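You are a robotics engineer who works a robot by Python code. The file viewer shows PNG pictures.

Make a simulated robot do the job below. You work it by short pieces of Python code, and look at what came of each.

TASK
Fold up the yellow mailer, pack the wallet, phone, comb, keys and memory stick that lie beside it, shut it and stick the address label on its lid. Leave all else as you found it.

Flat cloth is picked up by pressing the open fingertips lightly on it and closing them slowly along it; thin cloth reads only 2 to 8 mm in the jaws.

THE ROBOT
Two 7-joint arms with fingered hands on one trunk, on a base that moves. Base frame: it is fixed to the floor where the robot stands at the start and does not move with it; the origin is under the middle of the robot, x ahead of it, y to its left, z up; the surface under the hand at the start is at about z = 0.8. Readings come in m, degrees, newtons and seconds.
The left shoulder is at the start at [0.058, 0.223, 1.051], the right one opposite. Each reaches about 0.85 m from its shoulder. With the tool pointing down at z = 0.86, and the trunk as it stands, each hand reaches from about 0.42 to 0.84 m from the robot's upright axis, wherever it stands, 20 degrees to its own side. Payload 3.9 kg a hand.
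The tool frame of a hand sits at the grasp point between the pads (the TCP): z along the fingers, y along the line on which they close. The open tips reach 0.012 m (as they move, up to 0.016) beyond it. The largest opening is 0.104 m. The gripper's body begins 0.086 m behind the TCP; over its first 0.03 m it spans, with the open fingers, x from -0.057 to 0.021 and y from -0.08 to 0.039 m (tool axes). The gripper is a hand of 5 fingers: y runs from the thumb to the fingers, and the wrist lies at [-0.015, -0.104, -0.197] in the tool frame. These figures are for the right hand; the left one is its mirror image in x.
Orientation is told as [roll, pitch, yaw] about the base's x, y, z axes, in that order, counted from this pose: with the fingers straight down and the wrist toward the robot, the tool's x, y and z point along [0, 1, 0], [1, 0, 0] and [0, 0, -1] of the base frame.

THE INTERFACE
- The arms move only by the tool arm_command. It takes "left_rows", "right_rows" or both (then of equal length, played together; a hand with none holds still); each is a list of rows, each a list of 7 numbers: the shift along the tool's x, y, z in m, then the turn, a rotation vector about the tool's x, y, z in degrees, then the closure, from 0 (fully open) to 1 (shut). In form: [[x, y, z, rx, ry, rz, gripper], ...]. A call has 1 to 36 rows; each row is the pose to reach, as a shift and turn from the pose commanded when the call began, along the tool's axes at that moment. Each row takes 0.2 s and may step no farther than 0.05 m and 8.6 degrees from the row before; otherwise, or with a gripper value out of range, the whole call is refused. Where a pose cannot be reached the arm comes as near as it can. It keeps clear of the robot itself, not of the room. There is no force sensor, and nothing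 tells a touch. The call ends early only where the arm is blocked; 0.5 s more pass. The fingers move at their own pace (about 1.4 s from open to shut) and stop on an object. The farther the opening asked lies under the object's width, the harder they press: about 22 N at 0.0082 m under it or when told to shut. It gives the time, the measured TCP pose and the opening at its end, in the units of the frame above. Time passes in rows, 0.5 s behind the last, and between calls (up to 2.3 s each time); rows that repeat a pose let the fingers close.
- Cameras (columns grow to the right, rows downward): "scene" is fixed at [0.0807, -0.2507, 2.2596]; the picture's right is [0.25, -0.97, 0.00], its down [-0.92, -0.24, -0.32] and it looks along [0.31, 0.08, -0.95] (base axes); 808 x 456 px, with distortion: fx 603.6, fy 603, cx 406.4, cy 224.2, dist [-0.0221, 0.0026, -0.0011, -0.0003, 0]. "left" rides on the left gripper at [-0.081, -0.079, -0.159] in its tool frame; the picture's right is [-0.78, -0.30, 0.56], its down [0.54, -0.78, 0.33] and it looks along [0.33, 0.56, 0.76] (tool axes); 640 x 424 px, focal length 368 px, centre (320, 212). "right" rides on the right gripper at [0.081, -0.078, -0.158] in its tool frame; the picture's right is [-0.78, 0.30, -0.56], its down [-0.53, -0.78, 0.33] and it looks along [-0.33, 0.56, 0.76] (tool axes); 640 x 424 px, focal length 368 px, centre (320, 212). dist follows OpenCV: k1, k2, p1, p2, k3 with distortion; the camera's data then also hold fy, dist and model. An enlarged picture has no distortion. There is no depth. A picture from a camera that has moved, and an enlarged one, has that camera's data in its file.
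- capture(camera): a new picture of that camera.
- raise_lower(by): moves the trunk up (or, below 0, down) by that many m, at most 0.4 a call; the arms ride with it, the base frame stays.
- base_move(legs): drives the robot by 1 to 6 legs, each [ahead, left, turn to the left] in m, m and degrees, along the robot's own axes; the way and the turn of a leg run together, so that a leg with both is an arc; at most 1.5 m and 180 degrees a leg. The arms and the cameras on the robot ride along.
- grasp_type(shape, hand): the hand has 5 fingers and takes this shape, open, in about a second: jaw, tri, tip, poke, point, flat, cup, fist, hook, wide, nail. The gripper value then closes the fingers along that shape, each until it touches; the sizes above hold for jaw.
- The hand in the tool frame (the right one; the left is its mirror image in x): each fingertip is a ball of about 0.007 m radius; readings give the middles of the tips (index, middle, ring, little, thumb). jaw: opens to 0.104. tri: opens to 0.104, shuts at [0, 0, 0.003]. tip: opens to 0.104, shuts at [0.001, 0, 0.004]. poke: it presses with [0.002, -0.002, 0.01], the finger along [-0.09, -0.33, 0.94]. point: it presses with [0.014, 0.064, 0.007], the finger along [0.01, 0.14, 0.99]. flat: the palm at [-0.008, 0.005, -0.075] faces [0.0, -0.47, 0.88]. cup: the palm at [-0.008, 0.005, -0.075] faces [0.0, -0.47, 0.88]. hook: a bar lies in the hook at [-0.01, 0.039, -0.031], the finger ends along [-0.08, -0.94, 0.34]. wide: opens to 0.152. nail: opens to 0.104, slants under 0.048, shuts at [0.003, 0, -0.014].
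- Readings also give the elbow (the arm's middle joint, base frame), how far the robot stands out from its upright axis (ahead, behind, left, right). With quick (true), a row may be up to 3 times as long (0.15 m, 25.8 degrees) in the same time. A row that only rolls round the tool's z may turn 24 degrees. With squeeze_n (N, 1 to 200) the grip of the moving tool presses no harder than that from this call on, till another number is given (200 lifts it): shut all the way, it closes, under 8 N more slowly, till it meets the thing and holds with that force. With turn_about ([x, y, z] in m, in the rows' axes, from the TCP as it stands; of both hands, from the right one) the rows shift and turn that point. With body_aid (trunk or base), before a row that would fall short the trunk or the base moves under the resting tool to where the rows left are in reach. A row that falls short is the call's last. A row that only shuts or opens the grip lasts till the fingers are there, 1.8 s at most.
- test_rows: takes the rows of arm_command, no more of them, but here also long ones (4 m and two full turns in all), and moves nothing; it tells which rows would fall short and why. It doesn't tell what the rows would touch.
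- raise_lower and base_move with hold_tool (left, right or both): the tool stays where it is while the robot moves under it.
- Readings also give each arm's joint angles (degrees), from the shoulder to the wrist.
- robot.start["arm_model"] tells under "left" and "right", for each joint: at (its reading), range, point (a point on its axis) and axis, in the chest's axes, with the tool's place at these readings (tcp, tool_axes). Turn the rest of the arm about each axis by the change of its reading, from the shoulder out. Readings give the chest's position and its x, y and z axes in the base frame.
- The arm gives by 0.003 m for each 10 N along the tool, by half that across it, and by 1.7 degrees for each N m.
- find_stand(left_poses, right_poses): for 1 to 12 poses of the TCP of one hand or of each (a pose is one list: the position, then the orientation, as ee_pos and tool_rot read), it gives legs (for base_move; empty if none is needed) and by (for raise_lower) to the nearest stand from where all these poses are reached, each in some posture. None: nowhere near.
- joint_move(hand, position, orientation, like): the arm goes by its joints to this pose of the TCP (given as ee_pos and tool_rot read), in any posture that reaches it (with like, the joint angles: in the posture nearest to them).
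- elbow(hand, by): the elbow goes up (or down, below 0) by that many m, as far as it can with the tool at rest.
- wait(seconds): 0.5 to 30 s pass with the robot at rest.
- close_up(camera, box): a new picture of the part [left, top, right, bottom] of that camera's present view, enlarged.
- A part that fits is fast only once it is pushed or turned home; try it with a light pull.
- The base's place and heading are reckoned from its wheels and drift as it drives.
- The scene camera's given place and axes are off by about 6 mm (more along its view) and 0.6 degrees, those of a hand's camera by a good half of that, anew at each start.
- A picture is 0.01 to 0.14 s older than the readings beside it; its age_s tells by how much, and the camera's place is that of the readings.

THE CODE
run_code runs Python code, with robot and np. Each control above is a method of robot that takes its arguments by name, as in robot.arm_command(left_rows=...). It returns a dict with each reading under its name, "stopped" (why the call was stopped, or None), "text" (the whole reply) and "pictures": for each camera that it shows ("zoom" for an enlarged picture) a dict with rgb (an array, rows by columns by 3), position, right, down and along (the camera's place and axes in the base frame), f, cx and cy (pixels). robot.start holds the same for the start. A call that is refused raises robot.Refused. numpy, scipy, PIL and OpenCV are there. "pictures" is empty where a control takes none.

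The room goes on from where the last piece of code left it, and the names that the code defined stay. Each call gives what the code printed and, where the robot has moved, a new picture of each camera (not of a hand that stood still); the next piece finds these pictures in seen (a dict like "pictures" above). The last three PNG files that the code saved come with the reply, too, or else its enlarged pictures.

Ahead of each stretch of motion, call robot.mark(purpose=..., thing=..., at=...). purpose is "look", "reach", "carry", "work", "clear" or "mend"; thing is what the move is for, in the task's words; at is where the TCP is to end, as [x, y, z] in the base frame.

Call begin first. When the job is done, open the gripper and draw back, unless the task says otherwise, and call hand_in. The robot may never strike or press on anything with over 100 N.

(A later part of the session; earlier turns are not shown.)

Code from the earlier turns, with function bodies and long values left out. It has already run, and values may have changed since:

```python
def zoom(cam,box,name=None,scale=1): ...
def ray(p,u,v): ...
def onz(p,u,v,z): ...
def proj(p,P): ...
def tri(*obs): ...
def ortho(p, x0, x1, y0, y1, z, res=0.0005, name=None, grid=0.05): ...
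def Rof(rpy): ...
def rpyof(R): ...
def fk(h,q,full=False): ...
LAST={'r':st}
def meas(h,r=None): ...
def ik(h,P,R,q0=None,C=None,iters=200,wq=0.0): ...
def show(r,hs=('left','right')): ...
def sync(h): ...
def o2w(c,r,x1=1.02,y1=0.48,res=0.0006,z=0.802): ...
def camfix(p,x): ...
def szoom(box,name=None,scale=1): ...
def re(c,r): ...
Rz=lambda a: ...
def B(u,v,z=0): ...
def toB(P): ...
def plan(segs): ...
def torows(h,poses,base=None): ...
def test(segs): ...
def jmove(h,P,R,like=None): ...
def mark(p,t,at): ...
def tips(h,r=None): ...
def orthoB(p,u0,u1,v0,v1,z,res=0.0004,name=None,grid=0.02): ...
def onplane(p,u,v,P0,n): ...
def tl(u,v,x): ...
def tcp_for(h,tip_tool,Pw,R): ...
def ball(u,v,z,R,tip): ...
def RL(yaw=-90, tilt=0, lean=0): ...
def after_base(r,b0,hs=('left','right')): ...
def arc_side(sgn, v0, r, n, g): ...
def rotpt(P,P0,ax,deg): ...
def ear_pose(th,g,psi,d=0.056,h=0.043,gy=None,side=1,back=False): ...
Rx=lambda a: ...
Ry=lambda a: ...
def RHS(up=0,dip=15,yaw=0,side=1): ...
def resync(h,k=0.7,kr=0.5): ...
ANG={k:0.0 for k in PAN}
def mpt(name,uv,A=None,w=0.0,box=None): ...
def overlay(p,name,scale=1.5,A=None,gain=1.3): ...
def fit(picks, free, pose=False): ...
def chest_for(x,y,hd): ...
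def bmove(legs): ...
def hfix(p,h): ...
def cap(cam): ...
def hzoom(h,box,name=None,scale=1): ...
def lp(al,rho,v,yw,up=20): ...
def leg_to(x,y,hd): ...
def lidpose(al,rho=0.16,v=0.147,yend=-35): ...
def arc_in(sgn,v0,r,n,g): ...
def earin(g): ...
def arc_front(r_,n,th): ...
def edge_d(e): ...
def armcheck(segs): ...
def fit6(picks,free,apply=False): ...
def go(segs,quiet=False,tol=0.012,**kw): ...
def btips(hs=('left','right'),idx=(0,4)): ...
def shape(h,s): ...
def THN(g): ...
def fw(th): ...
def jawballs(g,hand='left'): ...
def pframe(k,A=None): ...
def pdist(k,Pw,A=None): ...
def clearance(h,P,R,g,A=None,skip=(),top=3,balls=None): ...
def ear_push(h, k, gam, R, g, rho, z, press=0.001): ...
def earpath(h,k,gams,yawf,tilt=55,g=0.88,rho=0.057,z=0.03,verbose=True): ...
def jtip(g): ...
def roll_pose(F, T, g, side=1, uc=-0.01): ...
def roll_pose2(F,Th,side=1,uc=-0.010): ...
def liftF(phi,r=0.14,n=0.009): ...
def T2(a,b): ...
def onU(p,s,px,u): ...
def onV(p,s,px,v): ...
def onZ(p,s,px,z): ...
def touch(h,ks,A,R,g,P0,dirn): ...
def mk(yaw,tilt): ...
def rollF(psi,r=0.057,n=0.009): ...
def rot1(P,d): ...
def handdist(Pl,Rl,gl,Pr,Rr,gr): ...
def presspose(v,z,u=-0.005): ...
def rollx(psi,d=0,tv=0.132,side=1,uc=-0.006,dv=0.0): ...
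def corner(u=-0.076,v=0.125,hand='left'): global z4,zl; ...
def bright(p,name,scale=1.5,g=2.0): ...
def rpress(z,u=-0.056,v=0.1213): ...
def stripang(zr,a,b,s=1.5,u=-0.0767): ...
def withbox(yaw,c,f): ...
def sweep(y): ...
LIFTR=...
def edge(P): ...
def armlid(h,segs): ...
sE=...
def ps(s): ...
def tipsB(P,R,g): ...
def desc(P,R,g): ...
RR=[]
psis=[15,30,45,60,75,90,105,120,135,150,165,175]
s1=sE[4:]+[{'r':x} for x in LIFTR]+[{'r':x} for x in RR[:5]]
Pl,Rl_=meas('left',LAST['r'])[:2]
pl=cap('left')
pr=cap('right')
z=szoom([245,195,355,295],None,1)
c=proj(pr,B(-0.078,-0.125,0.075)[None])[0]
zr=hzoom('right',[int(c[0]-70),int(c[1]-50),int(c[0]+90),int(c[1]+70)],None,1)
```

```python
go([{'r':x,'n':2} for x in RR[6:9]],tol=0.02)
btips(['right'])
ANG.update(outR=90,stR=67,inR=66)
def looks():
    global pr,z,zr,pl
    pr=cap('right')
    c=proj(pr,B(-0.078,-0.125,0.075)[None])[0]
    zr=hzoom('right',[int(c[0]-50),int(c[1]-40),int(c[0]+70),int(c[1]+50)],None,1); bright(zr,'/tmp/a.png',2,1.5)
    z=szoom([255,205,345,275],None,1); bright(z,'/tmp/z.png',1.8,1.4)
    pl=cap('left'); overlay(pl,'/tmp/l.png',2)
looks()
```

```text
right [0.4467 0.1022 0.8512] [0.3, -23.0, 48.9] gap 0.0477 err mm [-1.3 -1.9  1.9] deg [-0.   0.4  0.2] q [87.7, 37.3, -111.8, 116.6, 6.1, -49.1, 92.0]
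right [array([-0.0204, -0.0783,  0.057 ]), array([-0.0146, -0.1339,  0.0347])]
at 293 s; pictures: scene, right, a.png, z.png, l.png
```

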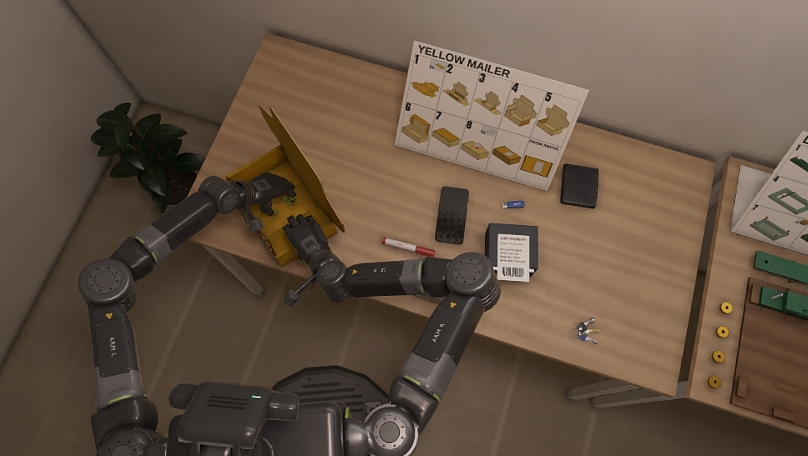

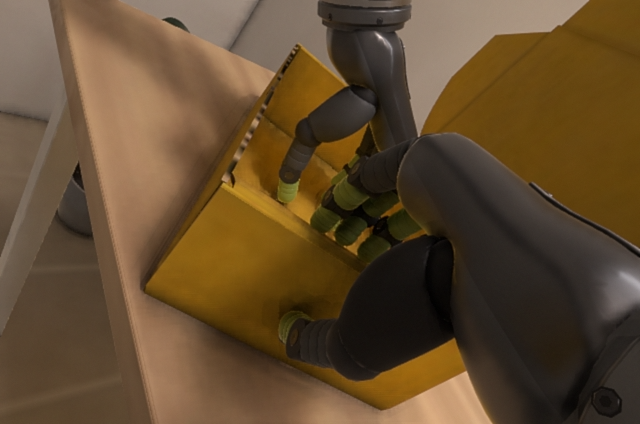

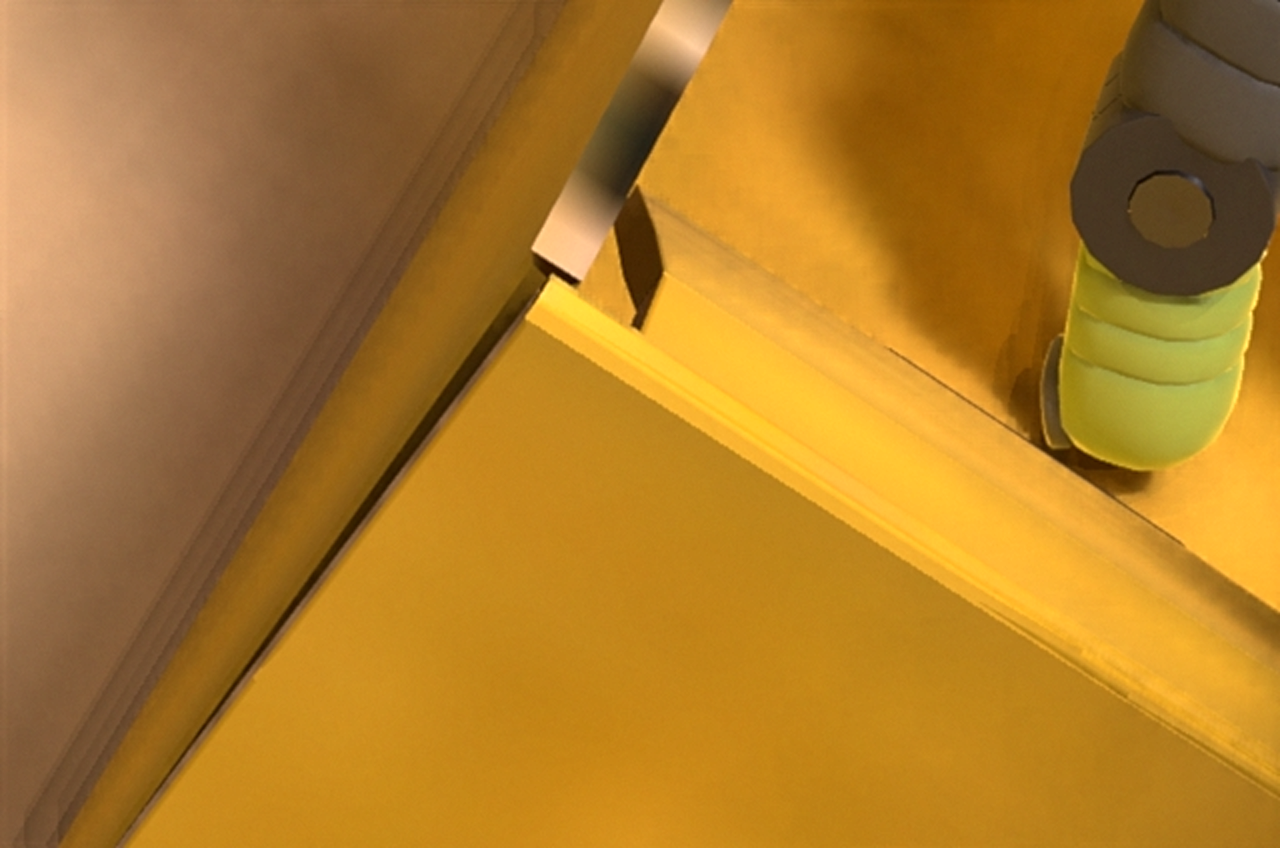

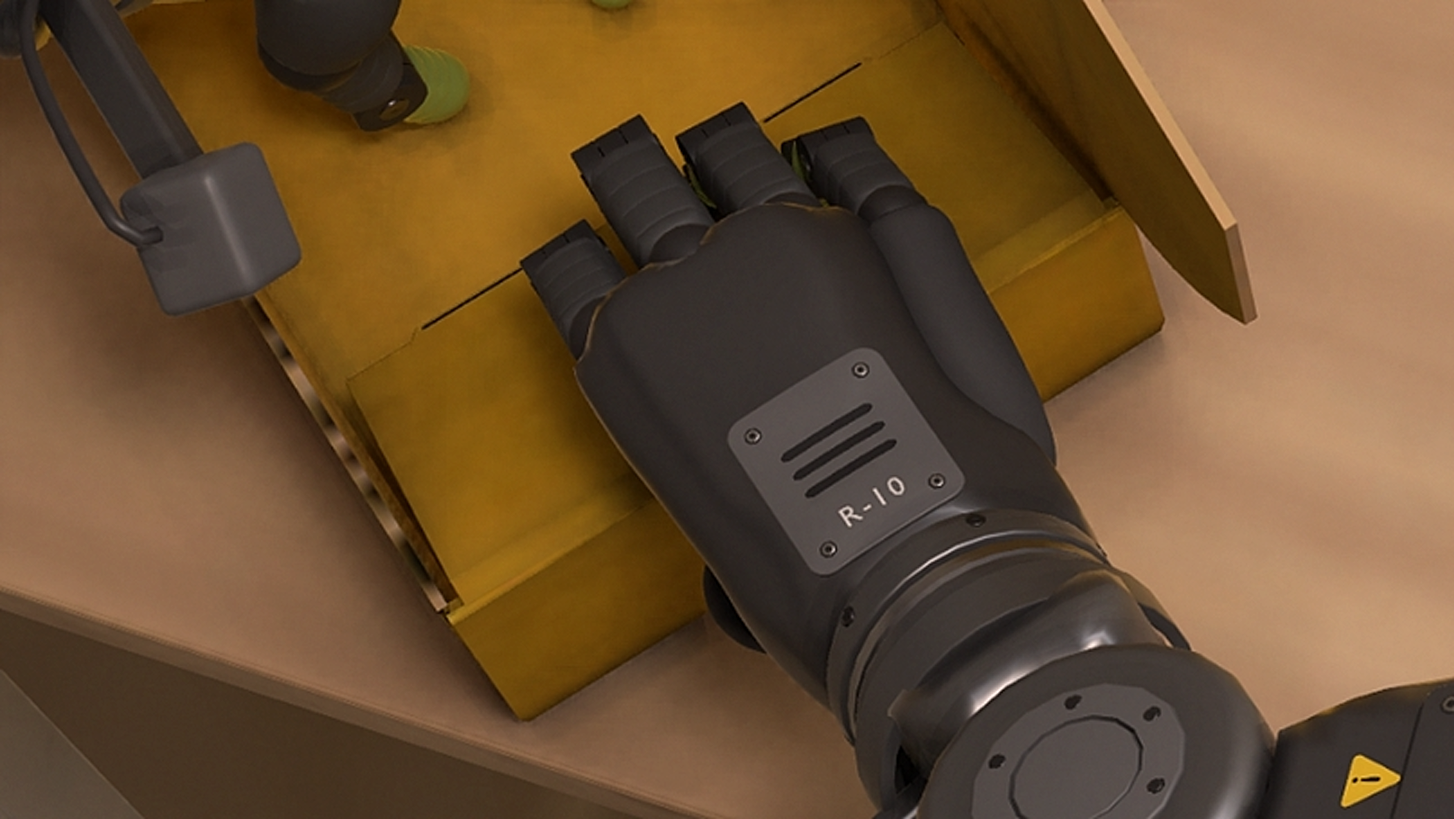

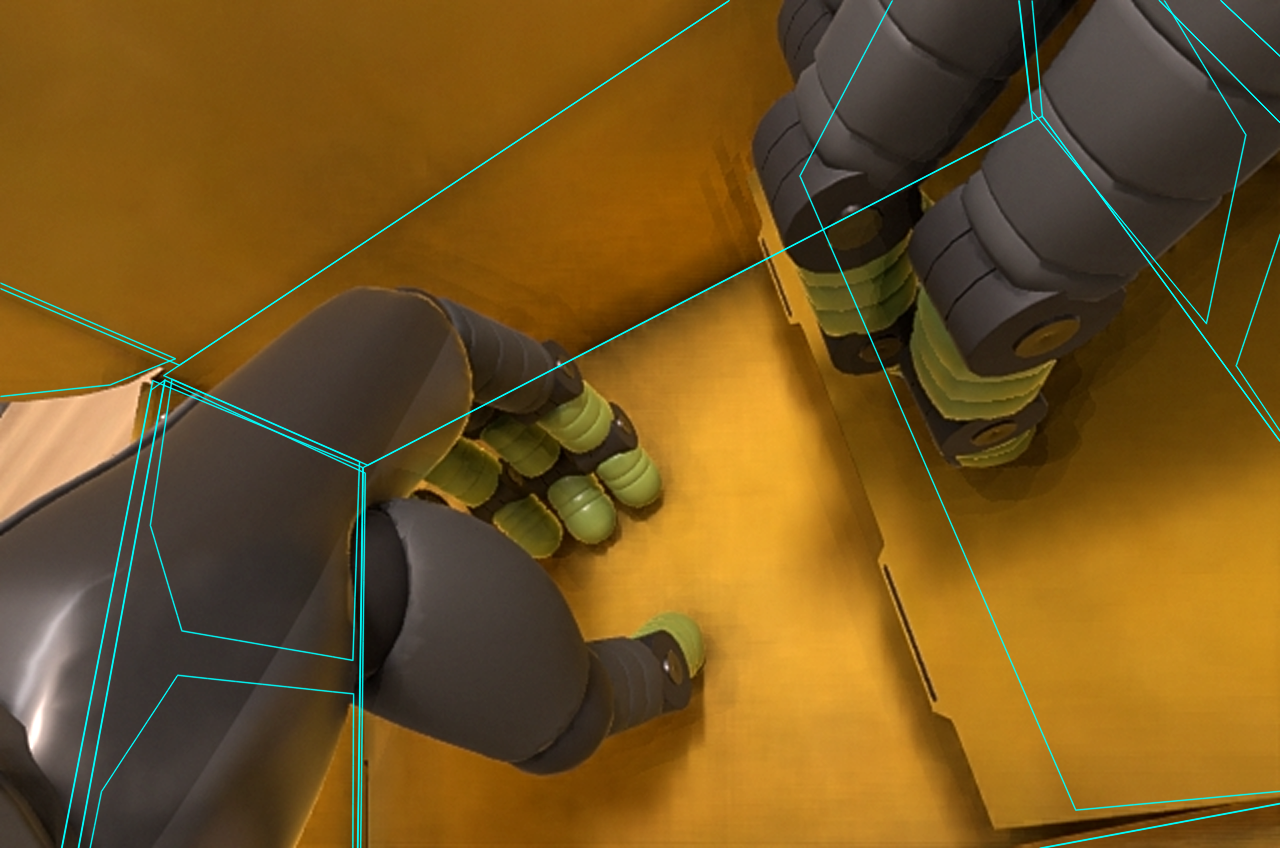

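```python
fin=(B(-0.015,-0.1225,0.025),RL(90,0),1.0)
go([{'r':x,'n':2} for x in RR[9:12]]+[{'r':(fin[0],fin[1],0.93),'n':1},{'r':fin,'n':3}],tol=0.02)
btips(['right'])
ANG.update(outR=90,stR=88,inR=92)
looks()
```

```text
right [0.4389 0.0938 0.8328] [0.2, -0.5, 48.9] gap 0.029 err mm [1.4 1.6 4.8] deg [ 0.5 -0.2  0.1] q [102.5, 28.1, -120.3, 108.6, 47.5, -44.2, 75.3]
right [array([-0.0221, -0.098 ,  0.0266]), array([-0.0164, -0.1326,  0.0288])]
at 296 s; pictures: scene, right, a.png, z.png, l.png
```

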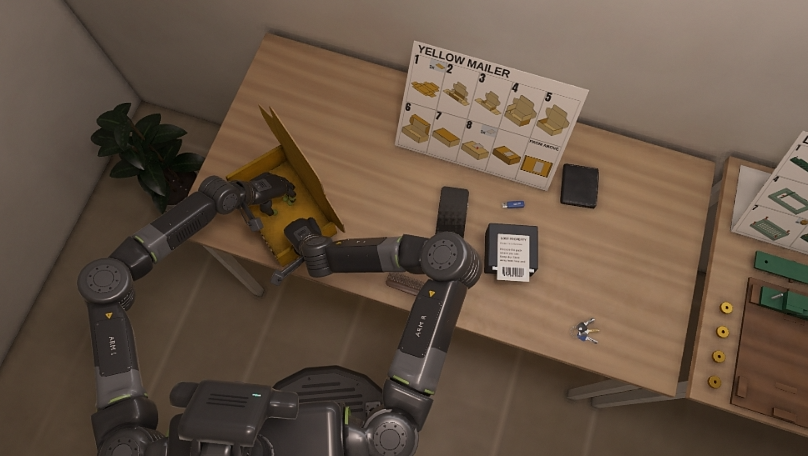

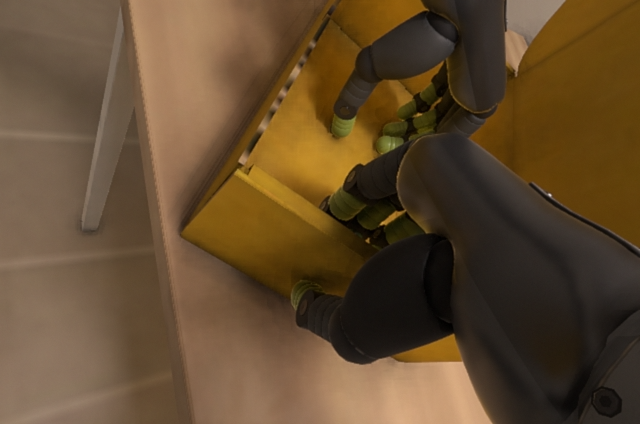

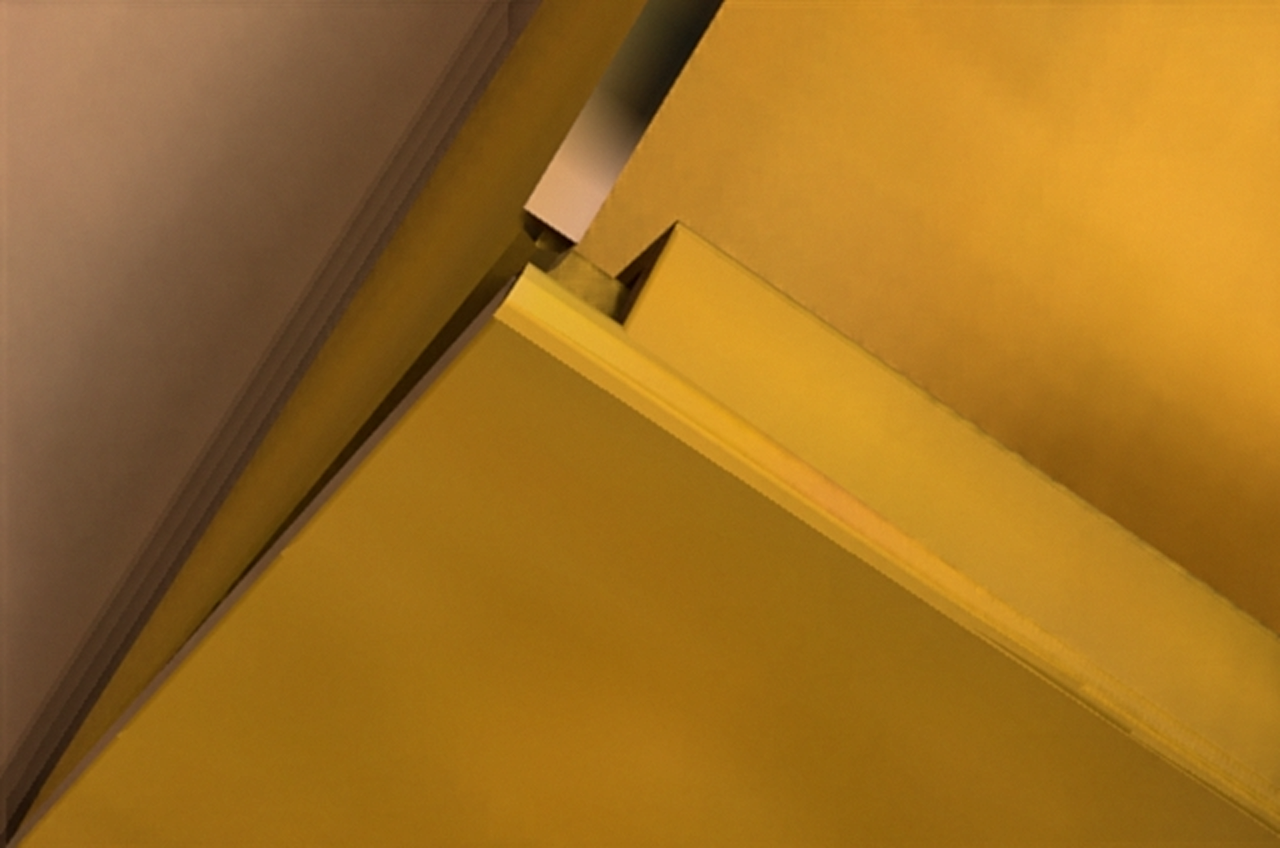

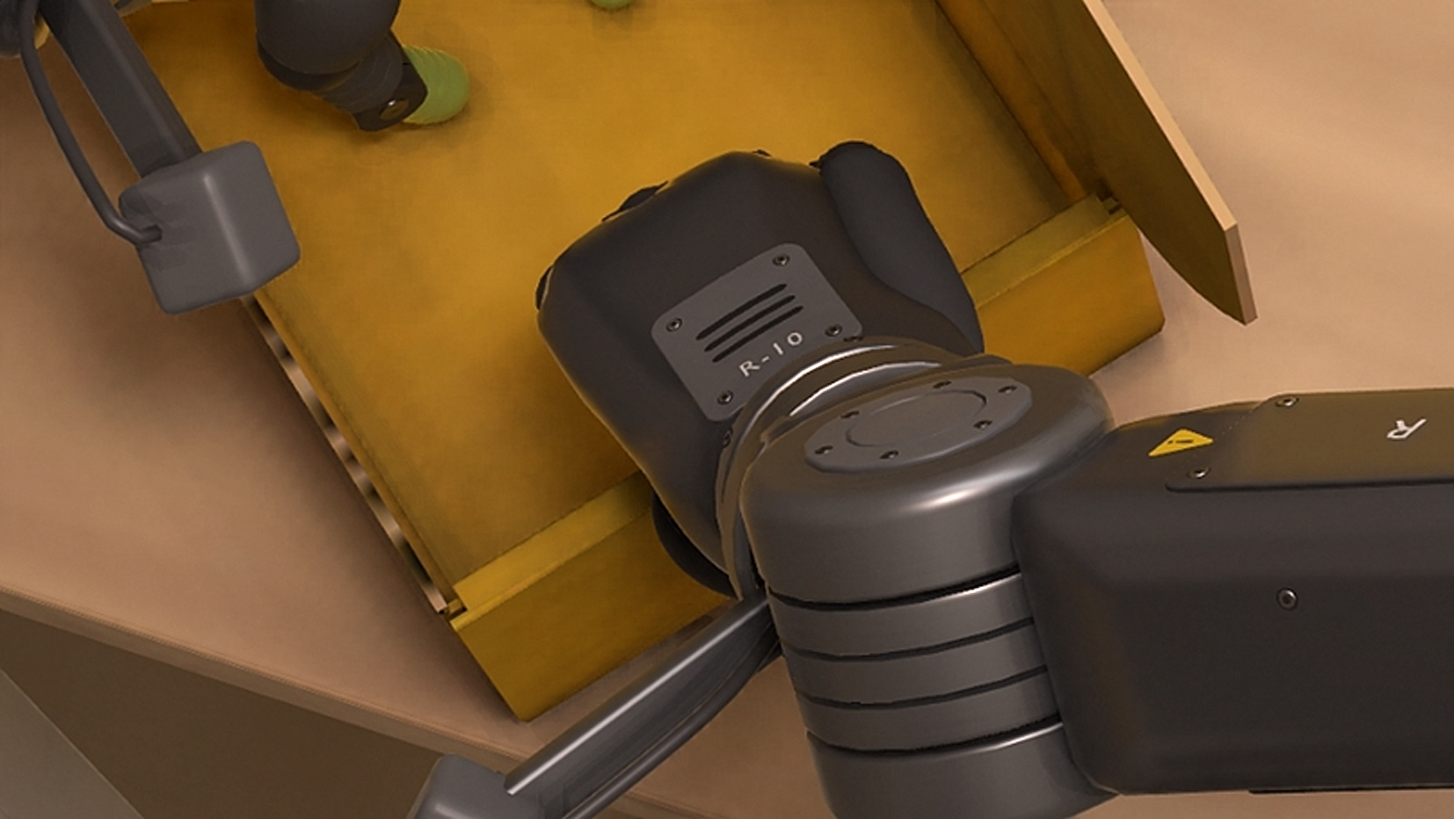

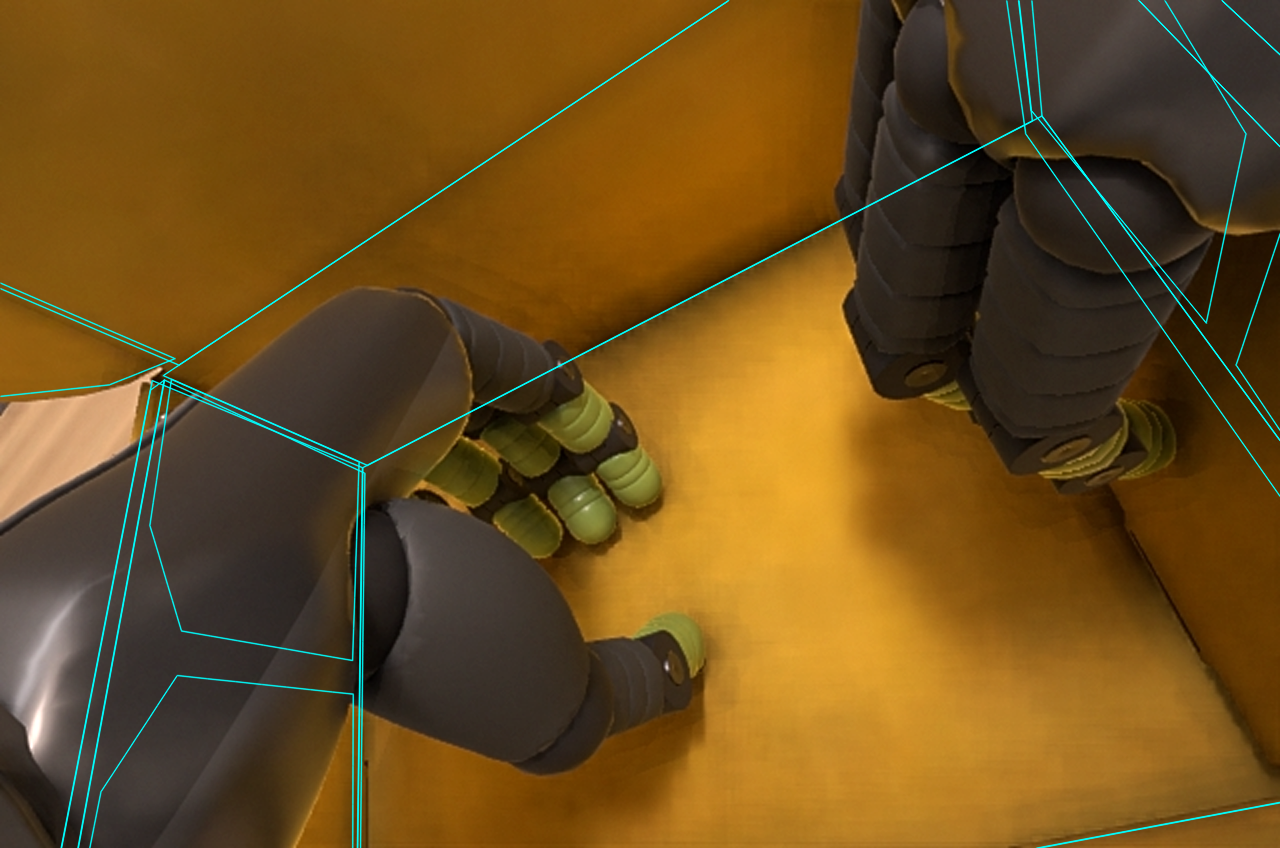

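```python
zl=hzoom('left',[500,220,640,424],None,1); bright(zl,'/tmp/a.png',2,2.0); overlay(zl,'/tmp/b.png',2,gain=2)
print(LAST['r']['text'])
print([toB(t).round(4) for t in tips('right')])
```

```text
t: 296.2
left_ee_pos: [0.5327, 0.184, 0.8145]
left_tool_rot: [-4.6, 0.3, -33.2]
left_finger_gap: 0.0339
left_shape: jaw
left_fingertips: [[-0.0065, 0.0244, 0.0043], [0.0111, 0.0209, 0.0018], [0.0285, 0.0249, 0.0004], [0.0419, 0.0281, -0.0124], [0.0002, -0.0221, 0.0024]]
left_joint angles: [89.0, 18.3, -106.0, 63.1, 108.1, -36.8, -15.2]
left_elbow: [0.1935, 0.3724, 1.1025]
right_ee_pos: [0.4389, 0.0938, 0.8328]
right_tool_rot: [0.2, -0.5, 48.9]
right_finger_gap: 0.029
right_shape: jaw
right_fingertips: [[0.007, 0.0224, 0.0034], [-0.0109, 0.0239, 0.0042], [-0.027, 0.0239, 0.0003], [-0.0426, 0.0221, -0.0129], [0.0014, -0.0122, 0.0009]]
right_joint angles: [102.5, 28.1, -120.3, 108.6, 47.5, -44.2, 75.3]
right_elbow: [0.4018, -0.2655, 1.1677]
right joints allow a turn about the tool's z of: [130.0, -20.0]
trunk travel left (down, up): [-0.255, 0.136]
robot x, y, heading: [-0.0269, -0.0364, 19.8]
stands out: [0.675, 0.392, 0.384, 0.436]
chest position: [-0.0365, -0.0382, 1.1378]
chest axes: [[0.939, 0.3364, -0.071], [-0.3373, 0.9414, 0.0001], [0.0669, 0.0238, 0.9975]]
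[array([-0.0221, -0.098 ,  0.0266]), array([-0.0042, -0.0964,  0.0258]), array([ 0.0119, -0.0964,  0.0296]), array([ 0.0276, -0.0983,  0.0427]), array([-0.0164, -0.1326,  0.0288])]
at 296 s; pictures: a.png, b.png
```

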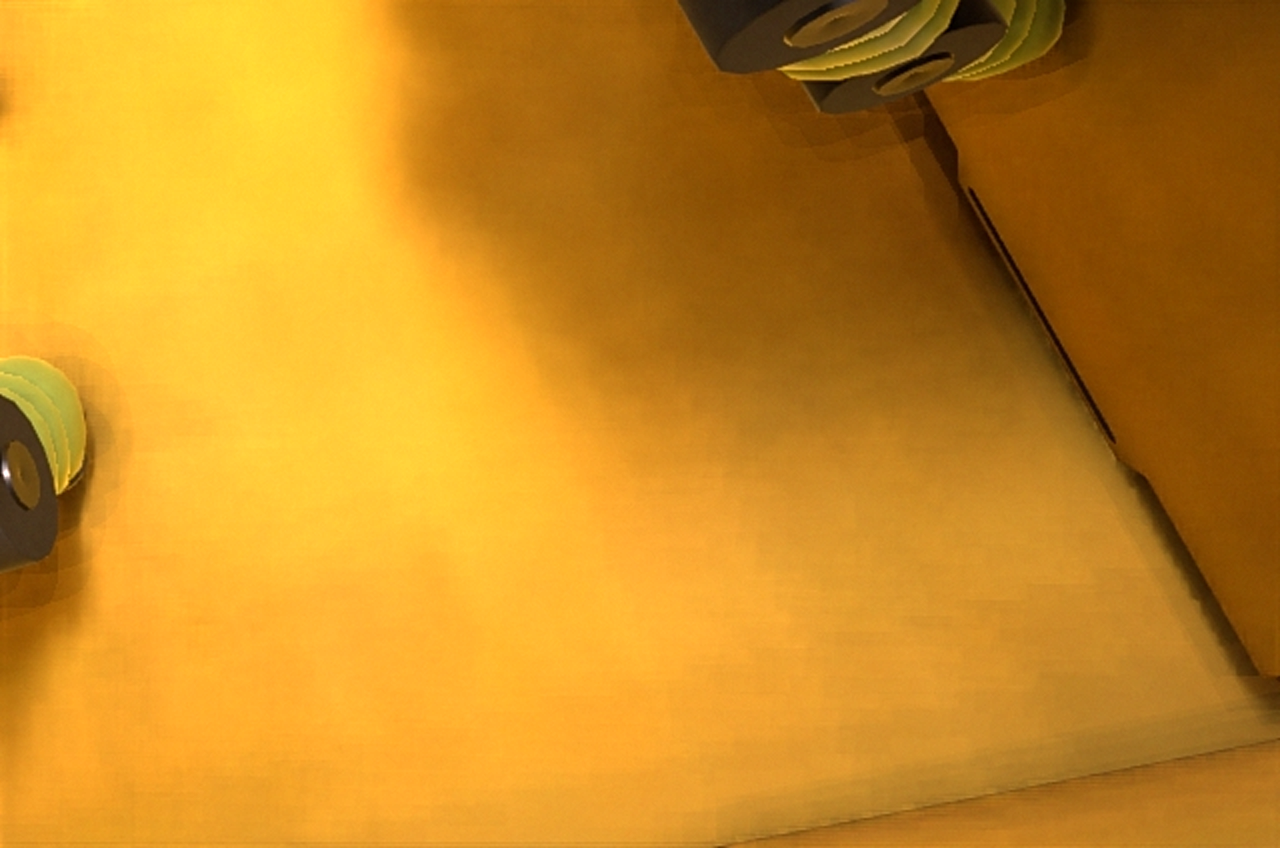

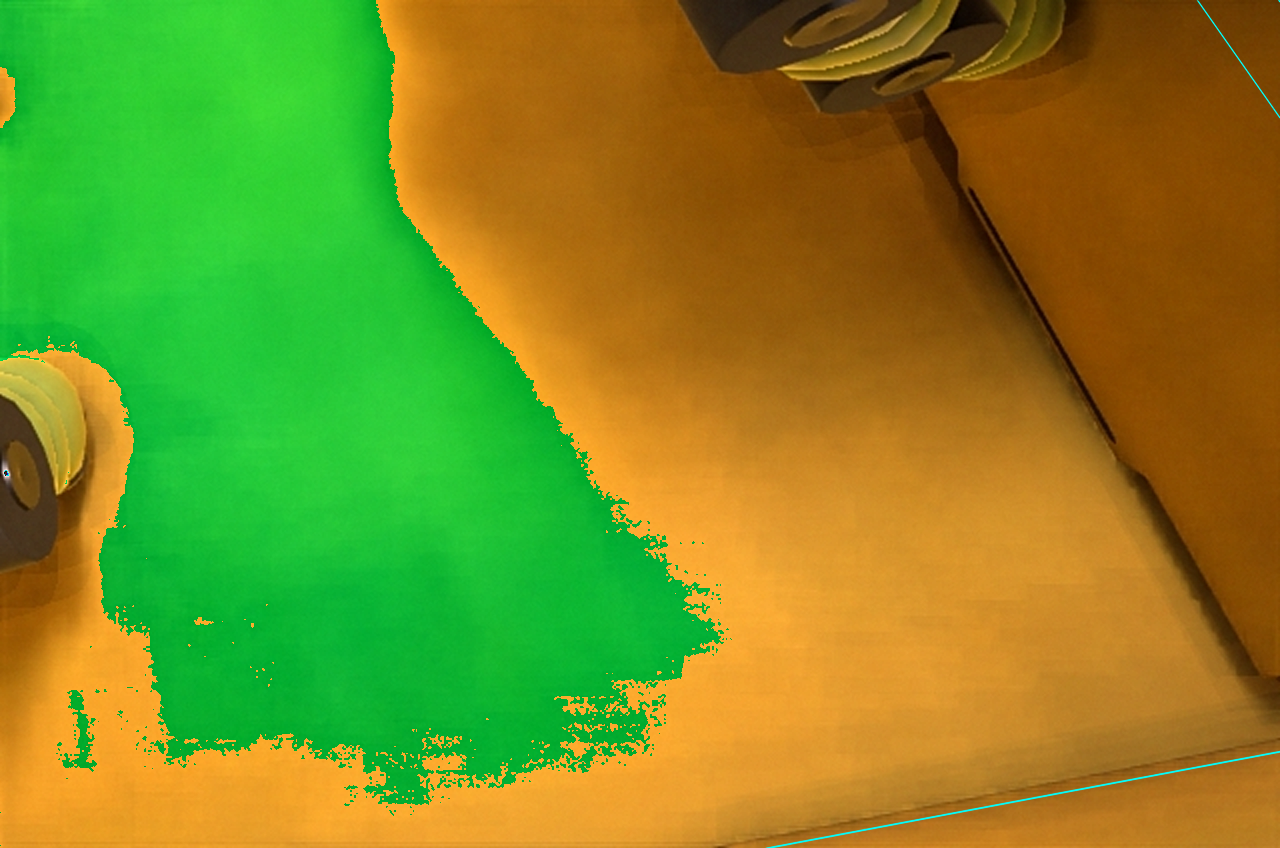

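```python
print('cam',toB(zl['position']).round(3))
for px in [(963,190),(1115,457),(958,150),(1138,478),(1258,678)]:
    print(px,[onZ(zl,2,px,zz).round(4) for zz in (0.00125,0.005)])
c=proj(cap('scene'),B(-0.076,-0.123,0.06)[None])[0]
z4=szoom([int(c[0]-10),int(c[1]-9),int(c[0]+10),int(c[1]+9)],'/tmp/z4.png',1.6)
c=proj(cap('scene'),B(0.076,-0.123,0.07)[None])[0]
z5=szoom([int(c[0]-10),int(c[1]-9),int(c[0]+10),int(c[1]+9)],'/tmp/z5.png',1.6)
print('rcam',toB(zr['position']).round(3))
for px in [(680,222),(622,325),(528,264),(495,317),(525,208),(580,243)]:
    print(px,onZ(zr,2,px,0.0812).round(4))
```

```text
cam [-0.07  -0.07   0.177]
(963, 190) [array([-0.0294, -0.0944,  0.0012]), array([-0.0303, -0.0939,  0.005 ])]
(1115, 457) [array([-0.0556, -0.0944,  0.0012]), array([-0.0559, -0.0939,  0.005 ])]
(958, 150) [array([-0.0256, -0.0958,  0.0012]), array([-0.0265, -0.0952,  0.005 ])]
(1138, 478) [array([-0.0577, -0.0952,  0.0012]), array([-0.0579, -0.0947,  0.005 ])]
(1258, 678) [array([-0.0742, -0.0956,  0.0012]), array([-0.0741, -0.095 ,  0.005 ])]
rcam [-0.094 -0.201  0.189]
(680, 222) [-0.0775 -0.1199  0.0812]
(622, 325) [-0.0775 -0.1254  0.0812]
(528, 264) [-0.0816 -0.1254  0.0812]
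(495, 317) [-0.0816 -0.1282  0.0812]
(525, 208) [-0.0827 -0.1234  0.0812]
(580, 243) [-0.0803 -0.1233  0.0812]
at 296 s; pictures: z4.png, z5.png
```

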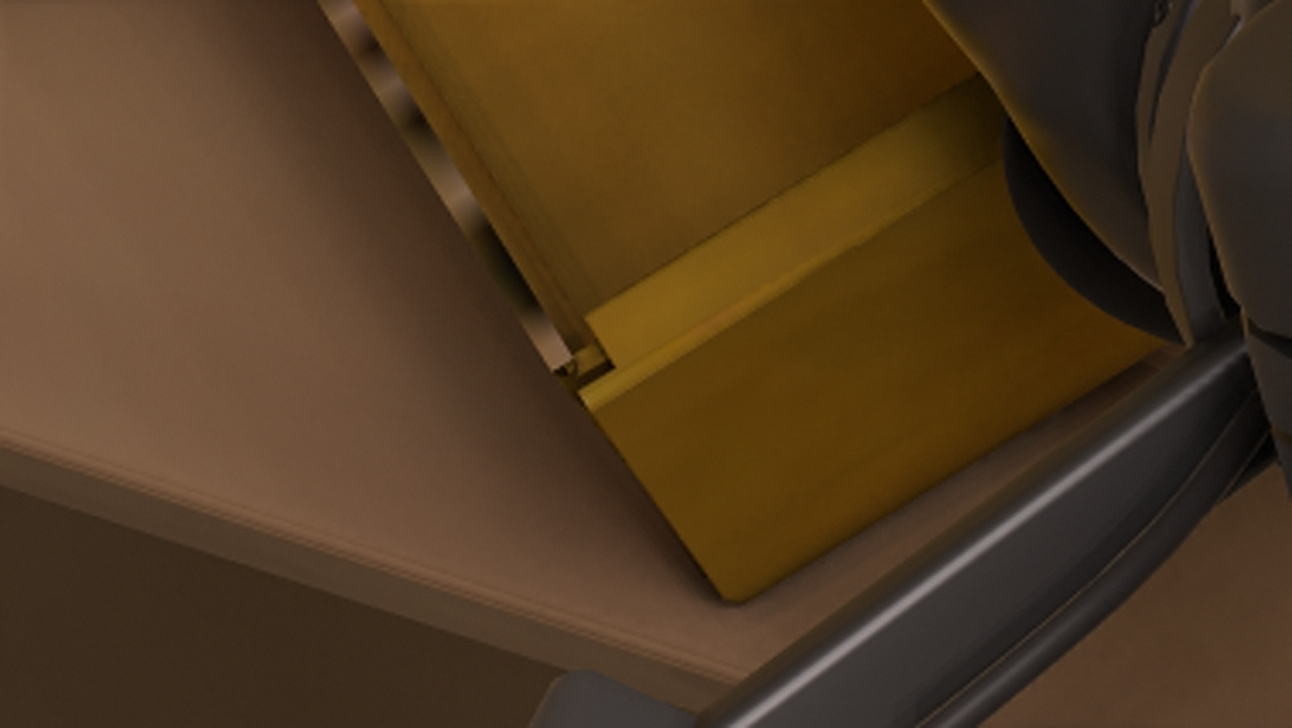

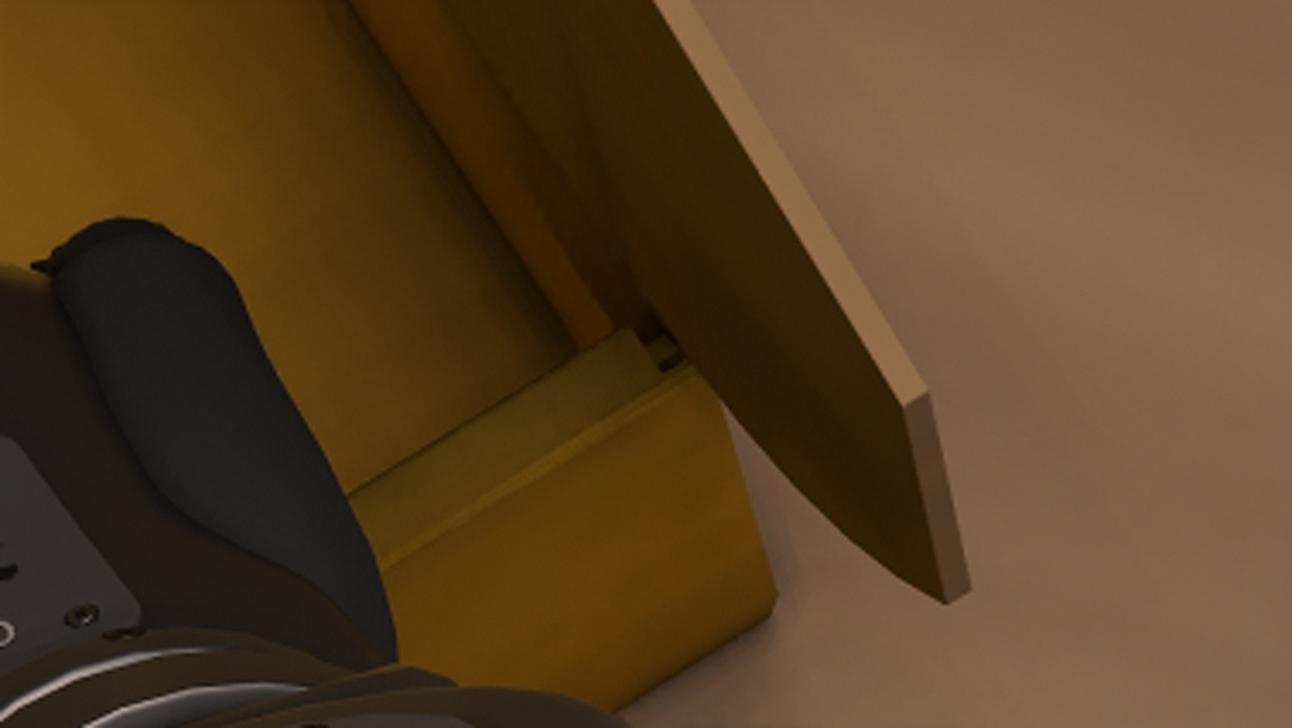

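```python
go([{'r':fin,'n':3}],tol=0.02,squeeze_n=200)
print(LAST['r']['right_fingertips'])
zl=hzoom('left',[500,220,640,424],None,1); bright(zl,'/tmp/a.png',2,2.0)
```

```text
right [0.4387 0.0935 0.8324] [0.2, -0.6, 49.1] gap 0.0283 err mm [1.2 1.3 4.4] deg [ 0.6 -0.2  0.3] q [102.5, 28.1, -120.4, 108.6, 47.5, -44.2, 75.2]
[[0.0058, 0.0222, 0.0031], [-0.011, 0.0229, 0.0026], [-0.0274, 0.0222, -0.0003], [-0.0426, 0.0221, -0.0129], [0.0014, -0.0122, 0.0009]]
at 297 s; pictures: scene, a.png
```

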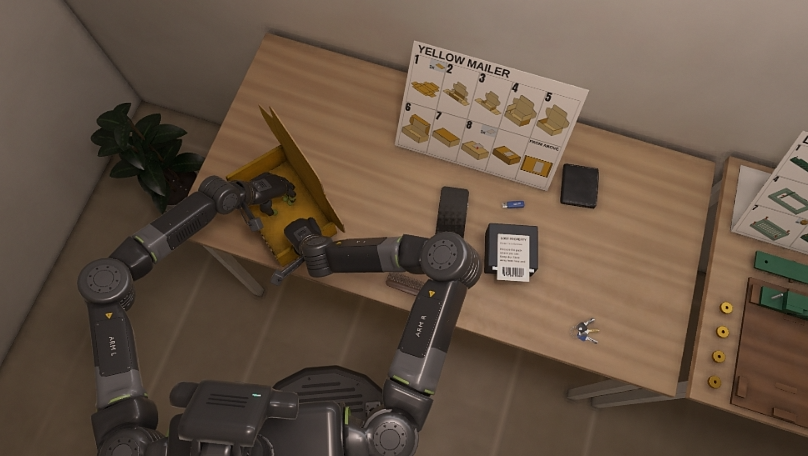

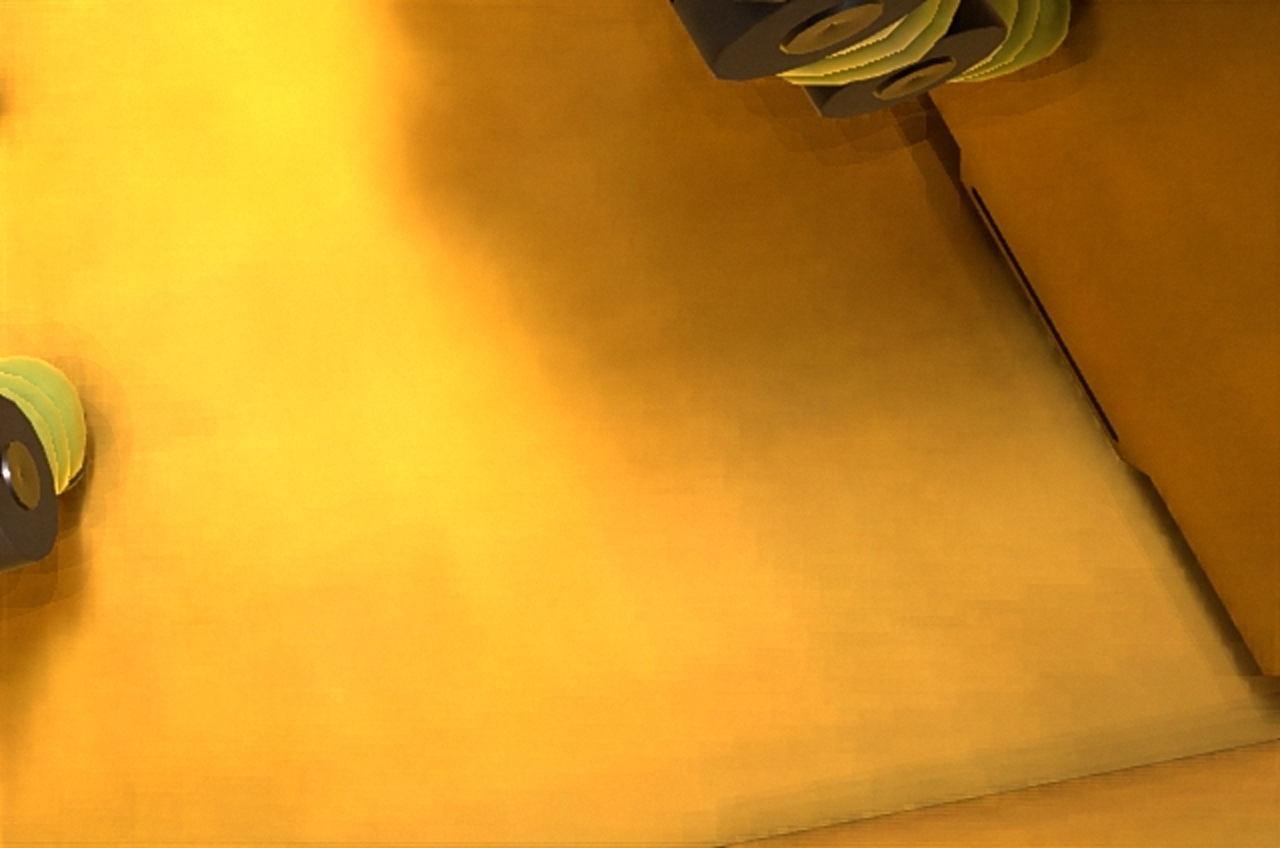

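```python
go([{'r':(B(-0.015,-0.1305,0.026),fin[1],1.0),'n':3}],tol=0.02)
print(LAST['r']['right_fingertips']); btips()
zl=hzoom('left',[500,220,640,424],None,1); bright(zl,'/tmp/b.png',1.5,2.0)
pr=cap('right'); c=proj(pr,B(-0.078,-0.125,0.075)[None])[0]
zr=hzoom('right',[int(c[0]-50),int(c[1]-40),int(c[0]+70),int(c[1]+50)],None,1); bright(zr,'/tmp/a.png',1.5,1.5)
```

```text
right [0.4353 0.0893 0.8326] [0.2, -0.6, 49.2] gap 0.0277 err mm [3.  3.1 3.6] deg [ 0.6 -0.2  0.4] q [102.5, 29.1, -120.3, 109.9, 46.5, -44.5, 75.5]
[[0.006, 0.0232, 0.0044], [-0.011, 0.0245, 0.0032], [-0.0282, 0.0231, -0.0016], [-0.0426, 0.0221, -0.0129], [0.0003, -0.0094, 0.0]]
left [array([0.0215, 0.0039, 0.0066]), array([-0.0256,  0.0011,  0.0085])]
right [array([-0.0209, -0.103 ,  0.0255]), array([-0.015 , -0.1356,  0.0295])]
at 298 s; pictures: scene, right, b.png, a.png
```

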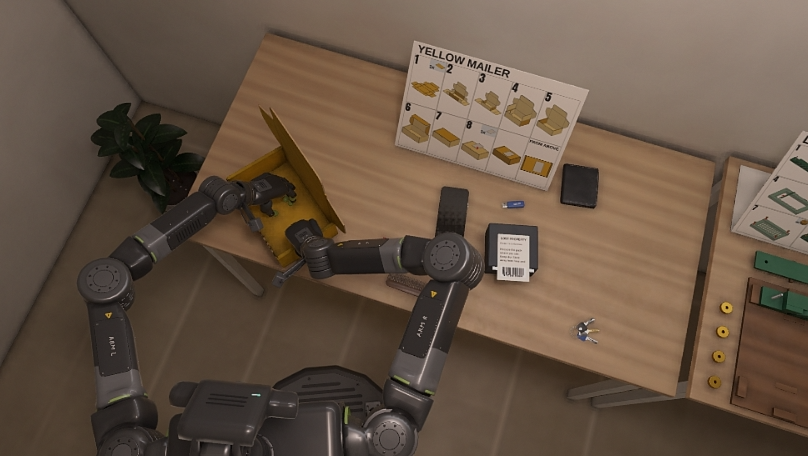

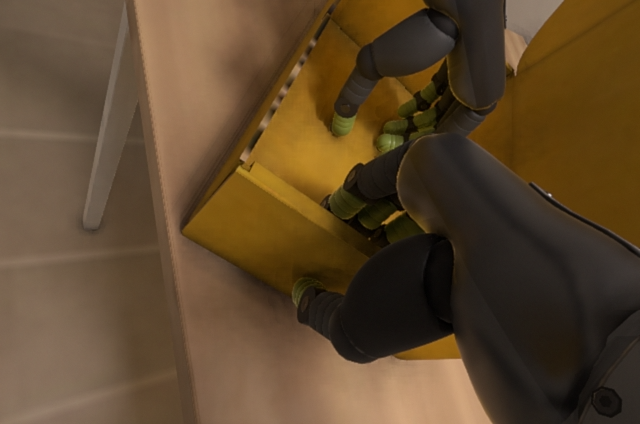

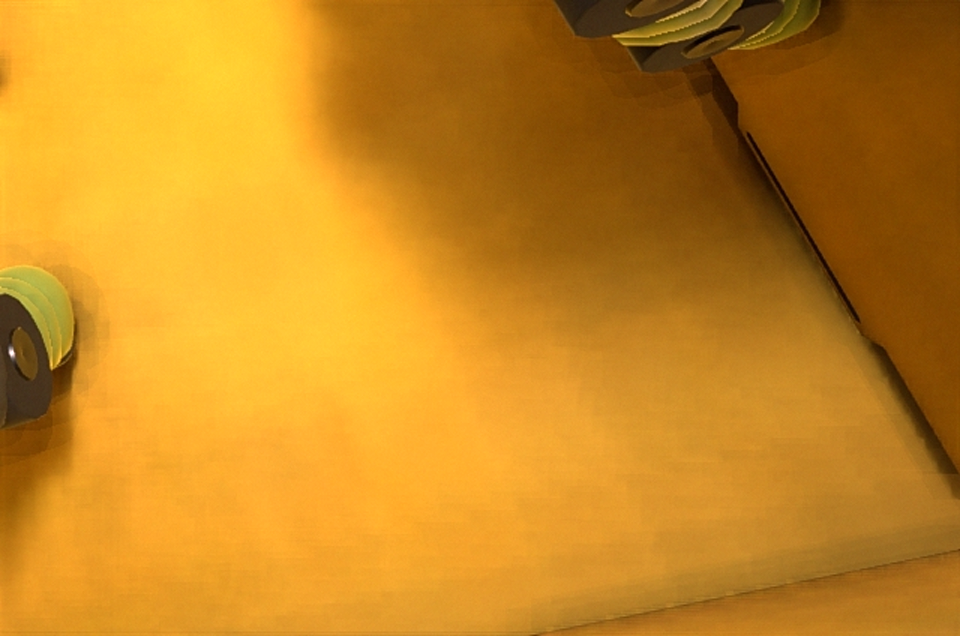

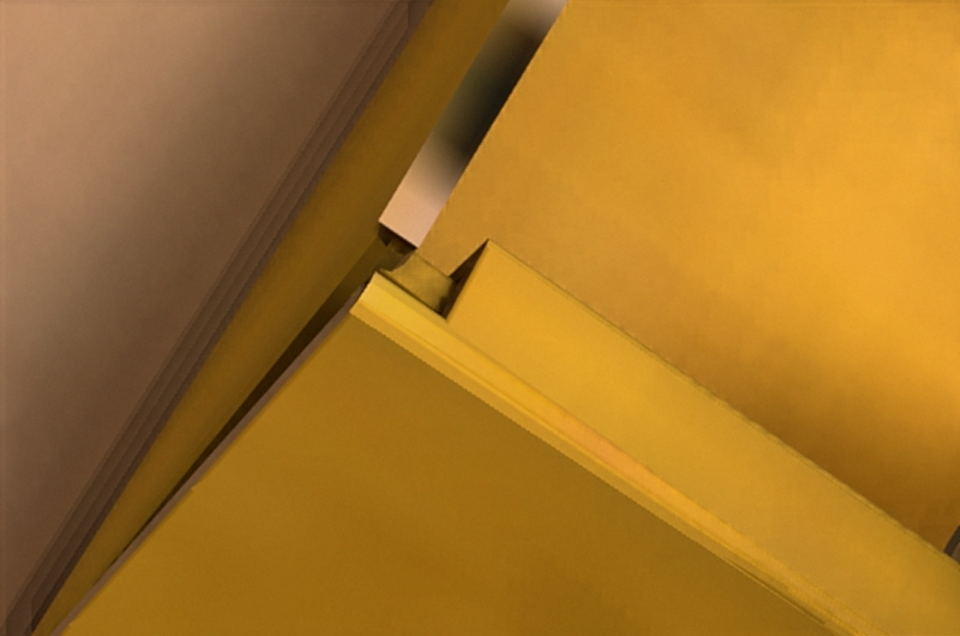

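```python
mark('mend','yellow mailer: seat right outer wall',rollx(140,tv=0.128,side=-1,uc=-0.015)[0])
Pm=rollx(140,tv=0.133,side=-1,uc=-0.015); Pm2=rollx(140,tv=0.1275,side=-1,uc=-0.015)
up=np.array([0,0,0.003])
go([{'r':(Pm[0]+up,Pm[1],Pm[2]),'n':4},{'r':(Pm2[0]+up,Pm2[1],Pm2[2]),'n':2}],tol=0.02)
print(LAST['r']['right_fingertips']); btips()
def lk():
    global pr,zr,z4
    pr=cap('right'); c=proj(pr,B(-0.078,-0.125,0.075)[None])[0]
    zr=hzoom('right',[int(c[0]-50),int(c[1]-40),int(c[0]+70),int(c[1]+50)],None,1); bright(zr,'/tmp/a.png',1.5,1.5)
    z4=szoom([255,205,345,275],None,1); overlay(z4,'/tmp/z.png',1.8)
lk()
```

```text
right [0.4472 0.1012 0.8489] [0.2, -21.8, 48.8] gap 0.0346 err mm [-1.6 -3.9 -0.9] deg [-0.4  0.6  0.1] q [89.0, 36.9, -112.9, 116.5, 7.9, -49.1, 91.9]
[[0.0057, 0.0241, 0.0032], [-0.011, 0.0224, 0.003], [-0.0268, 0.0247, 0.0004], [-0.0431, 0.0243, -0.012], [0.0009, -0.0211, 0.0014]]
left [array([0.0208, 0.0081, 0.0068]), array([-0.0257,  0.0096,  0.0089])]
right [array([-0.0194, -0.0858,  0.0519]), array([-0.0145, -0.1284,  0.0368])]
at 300 s; pictures: scene, right, left, a.png, z.png
```

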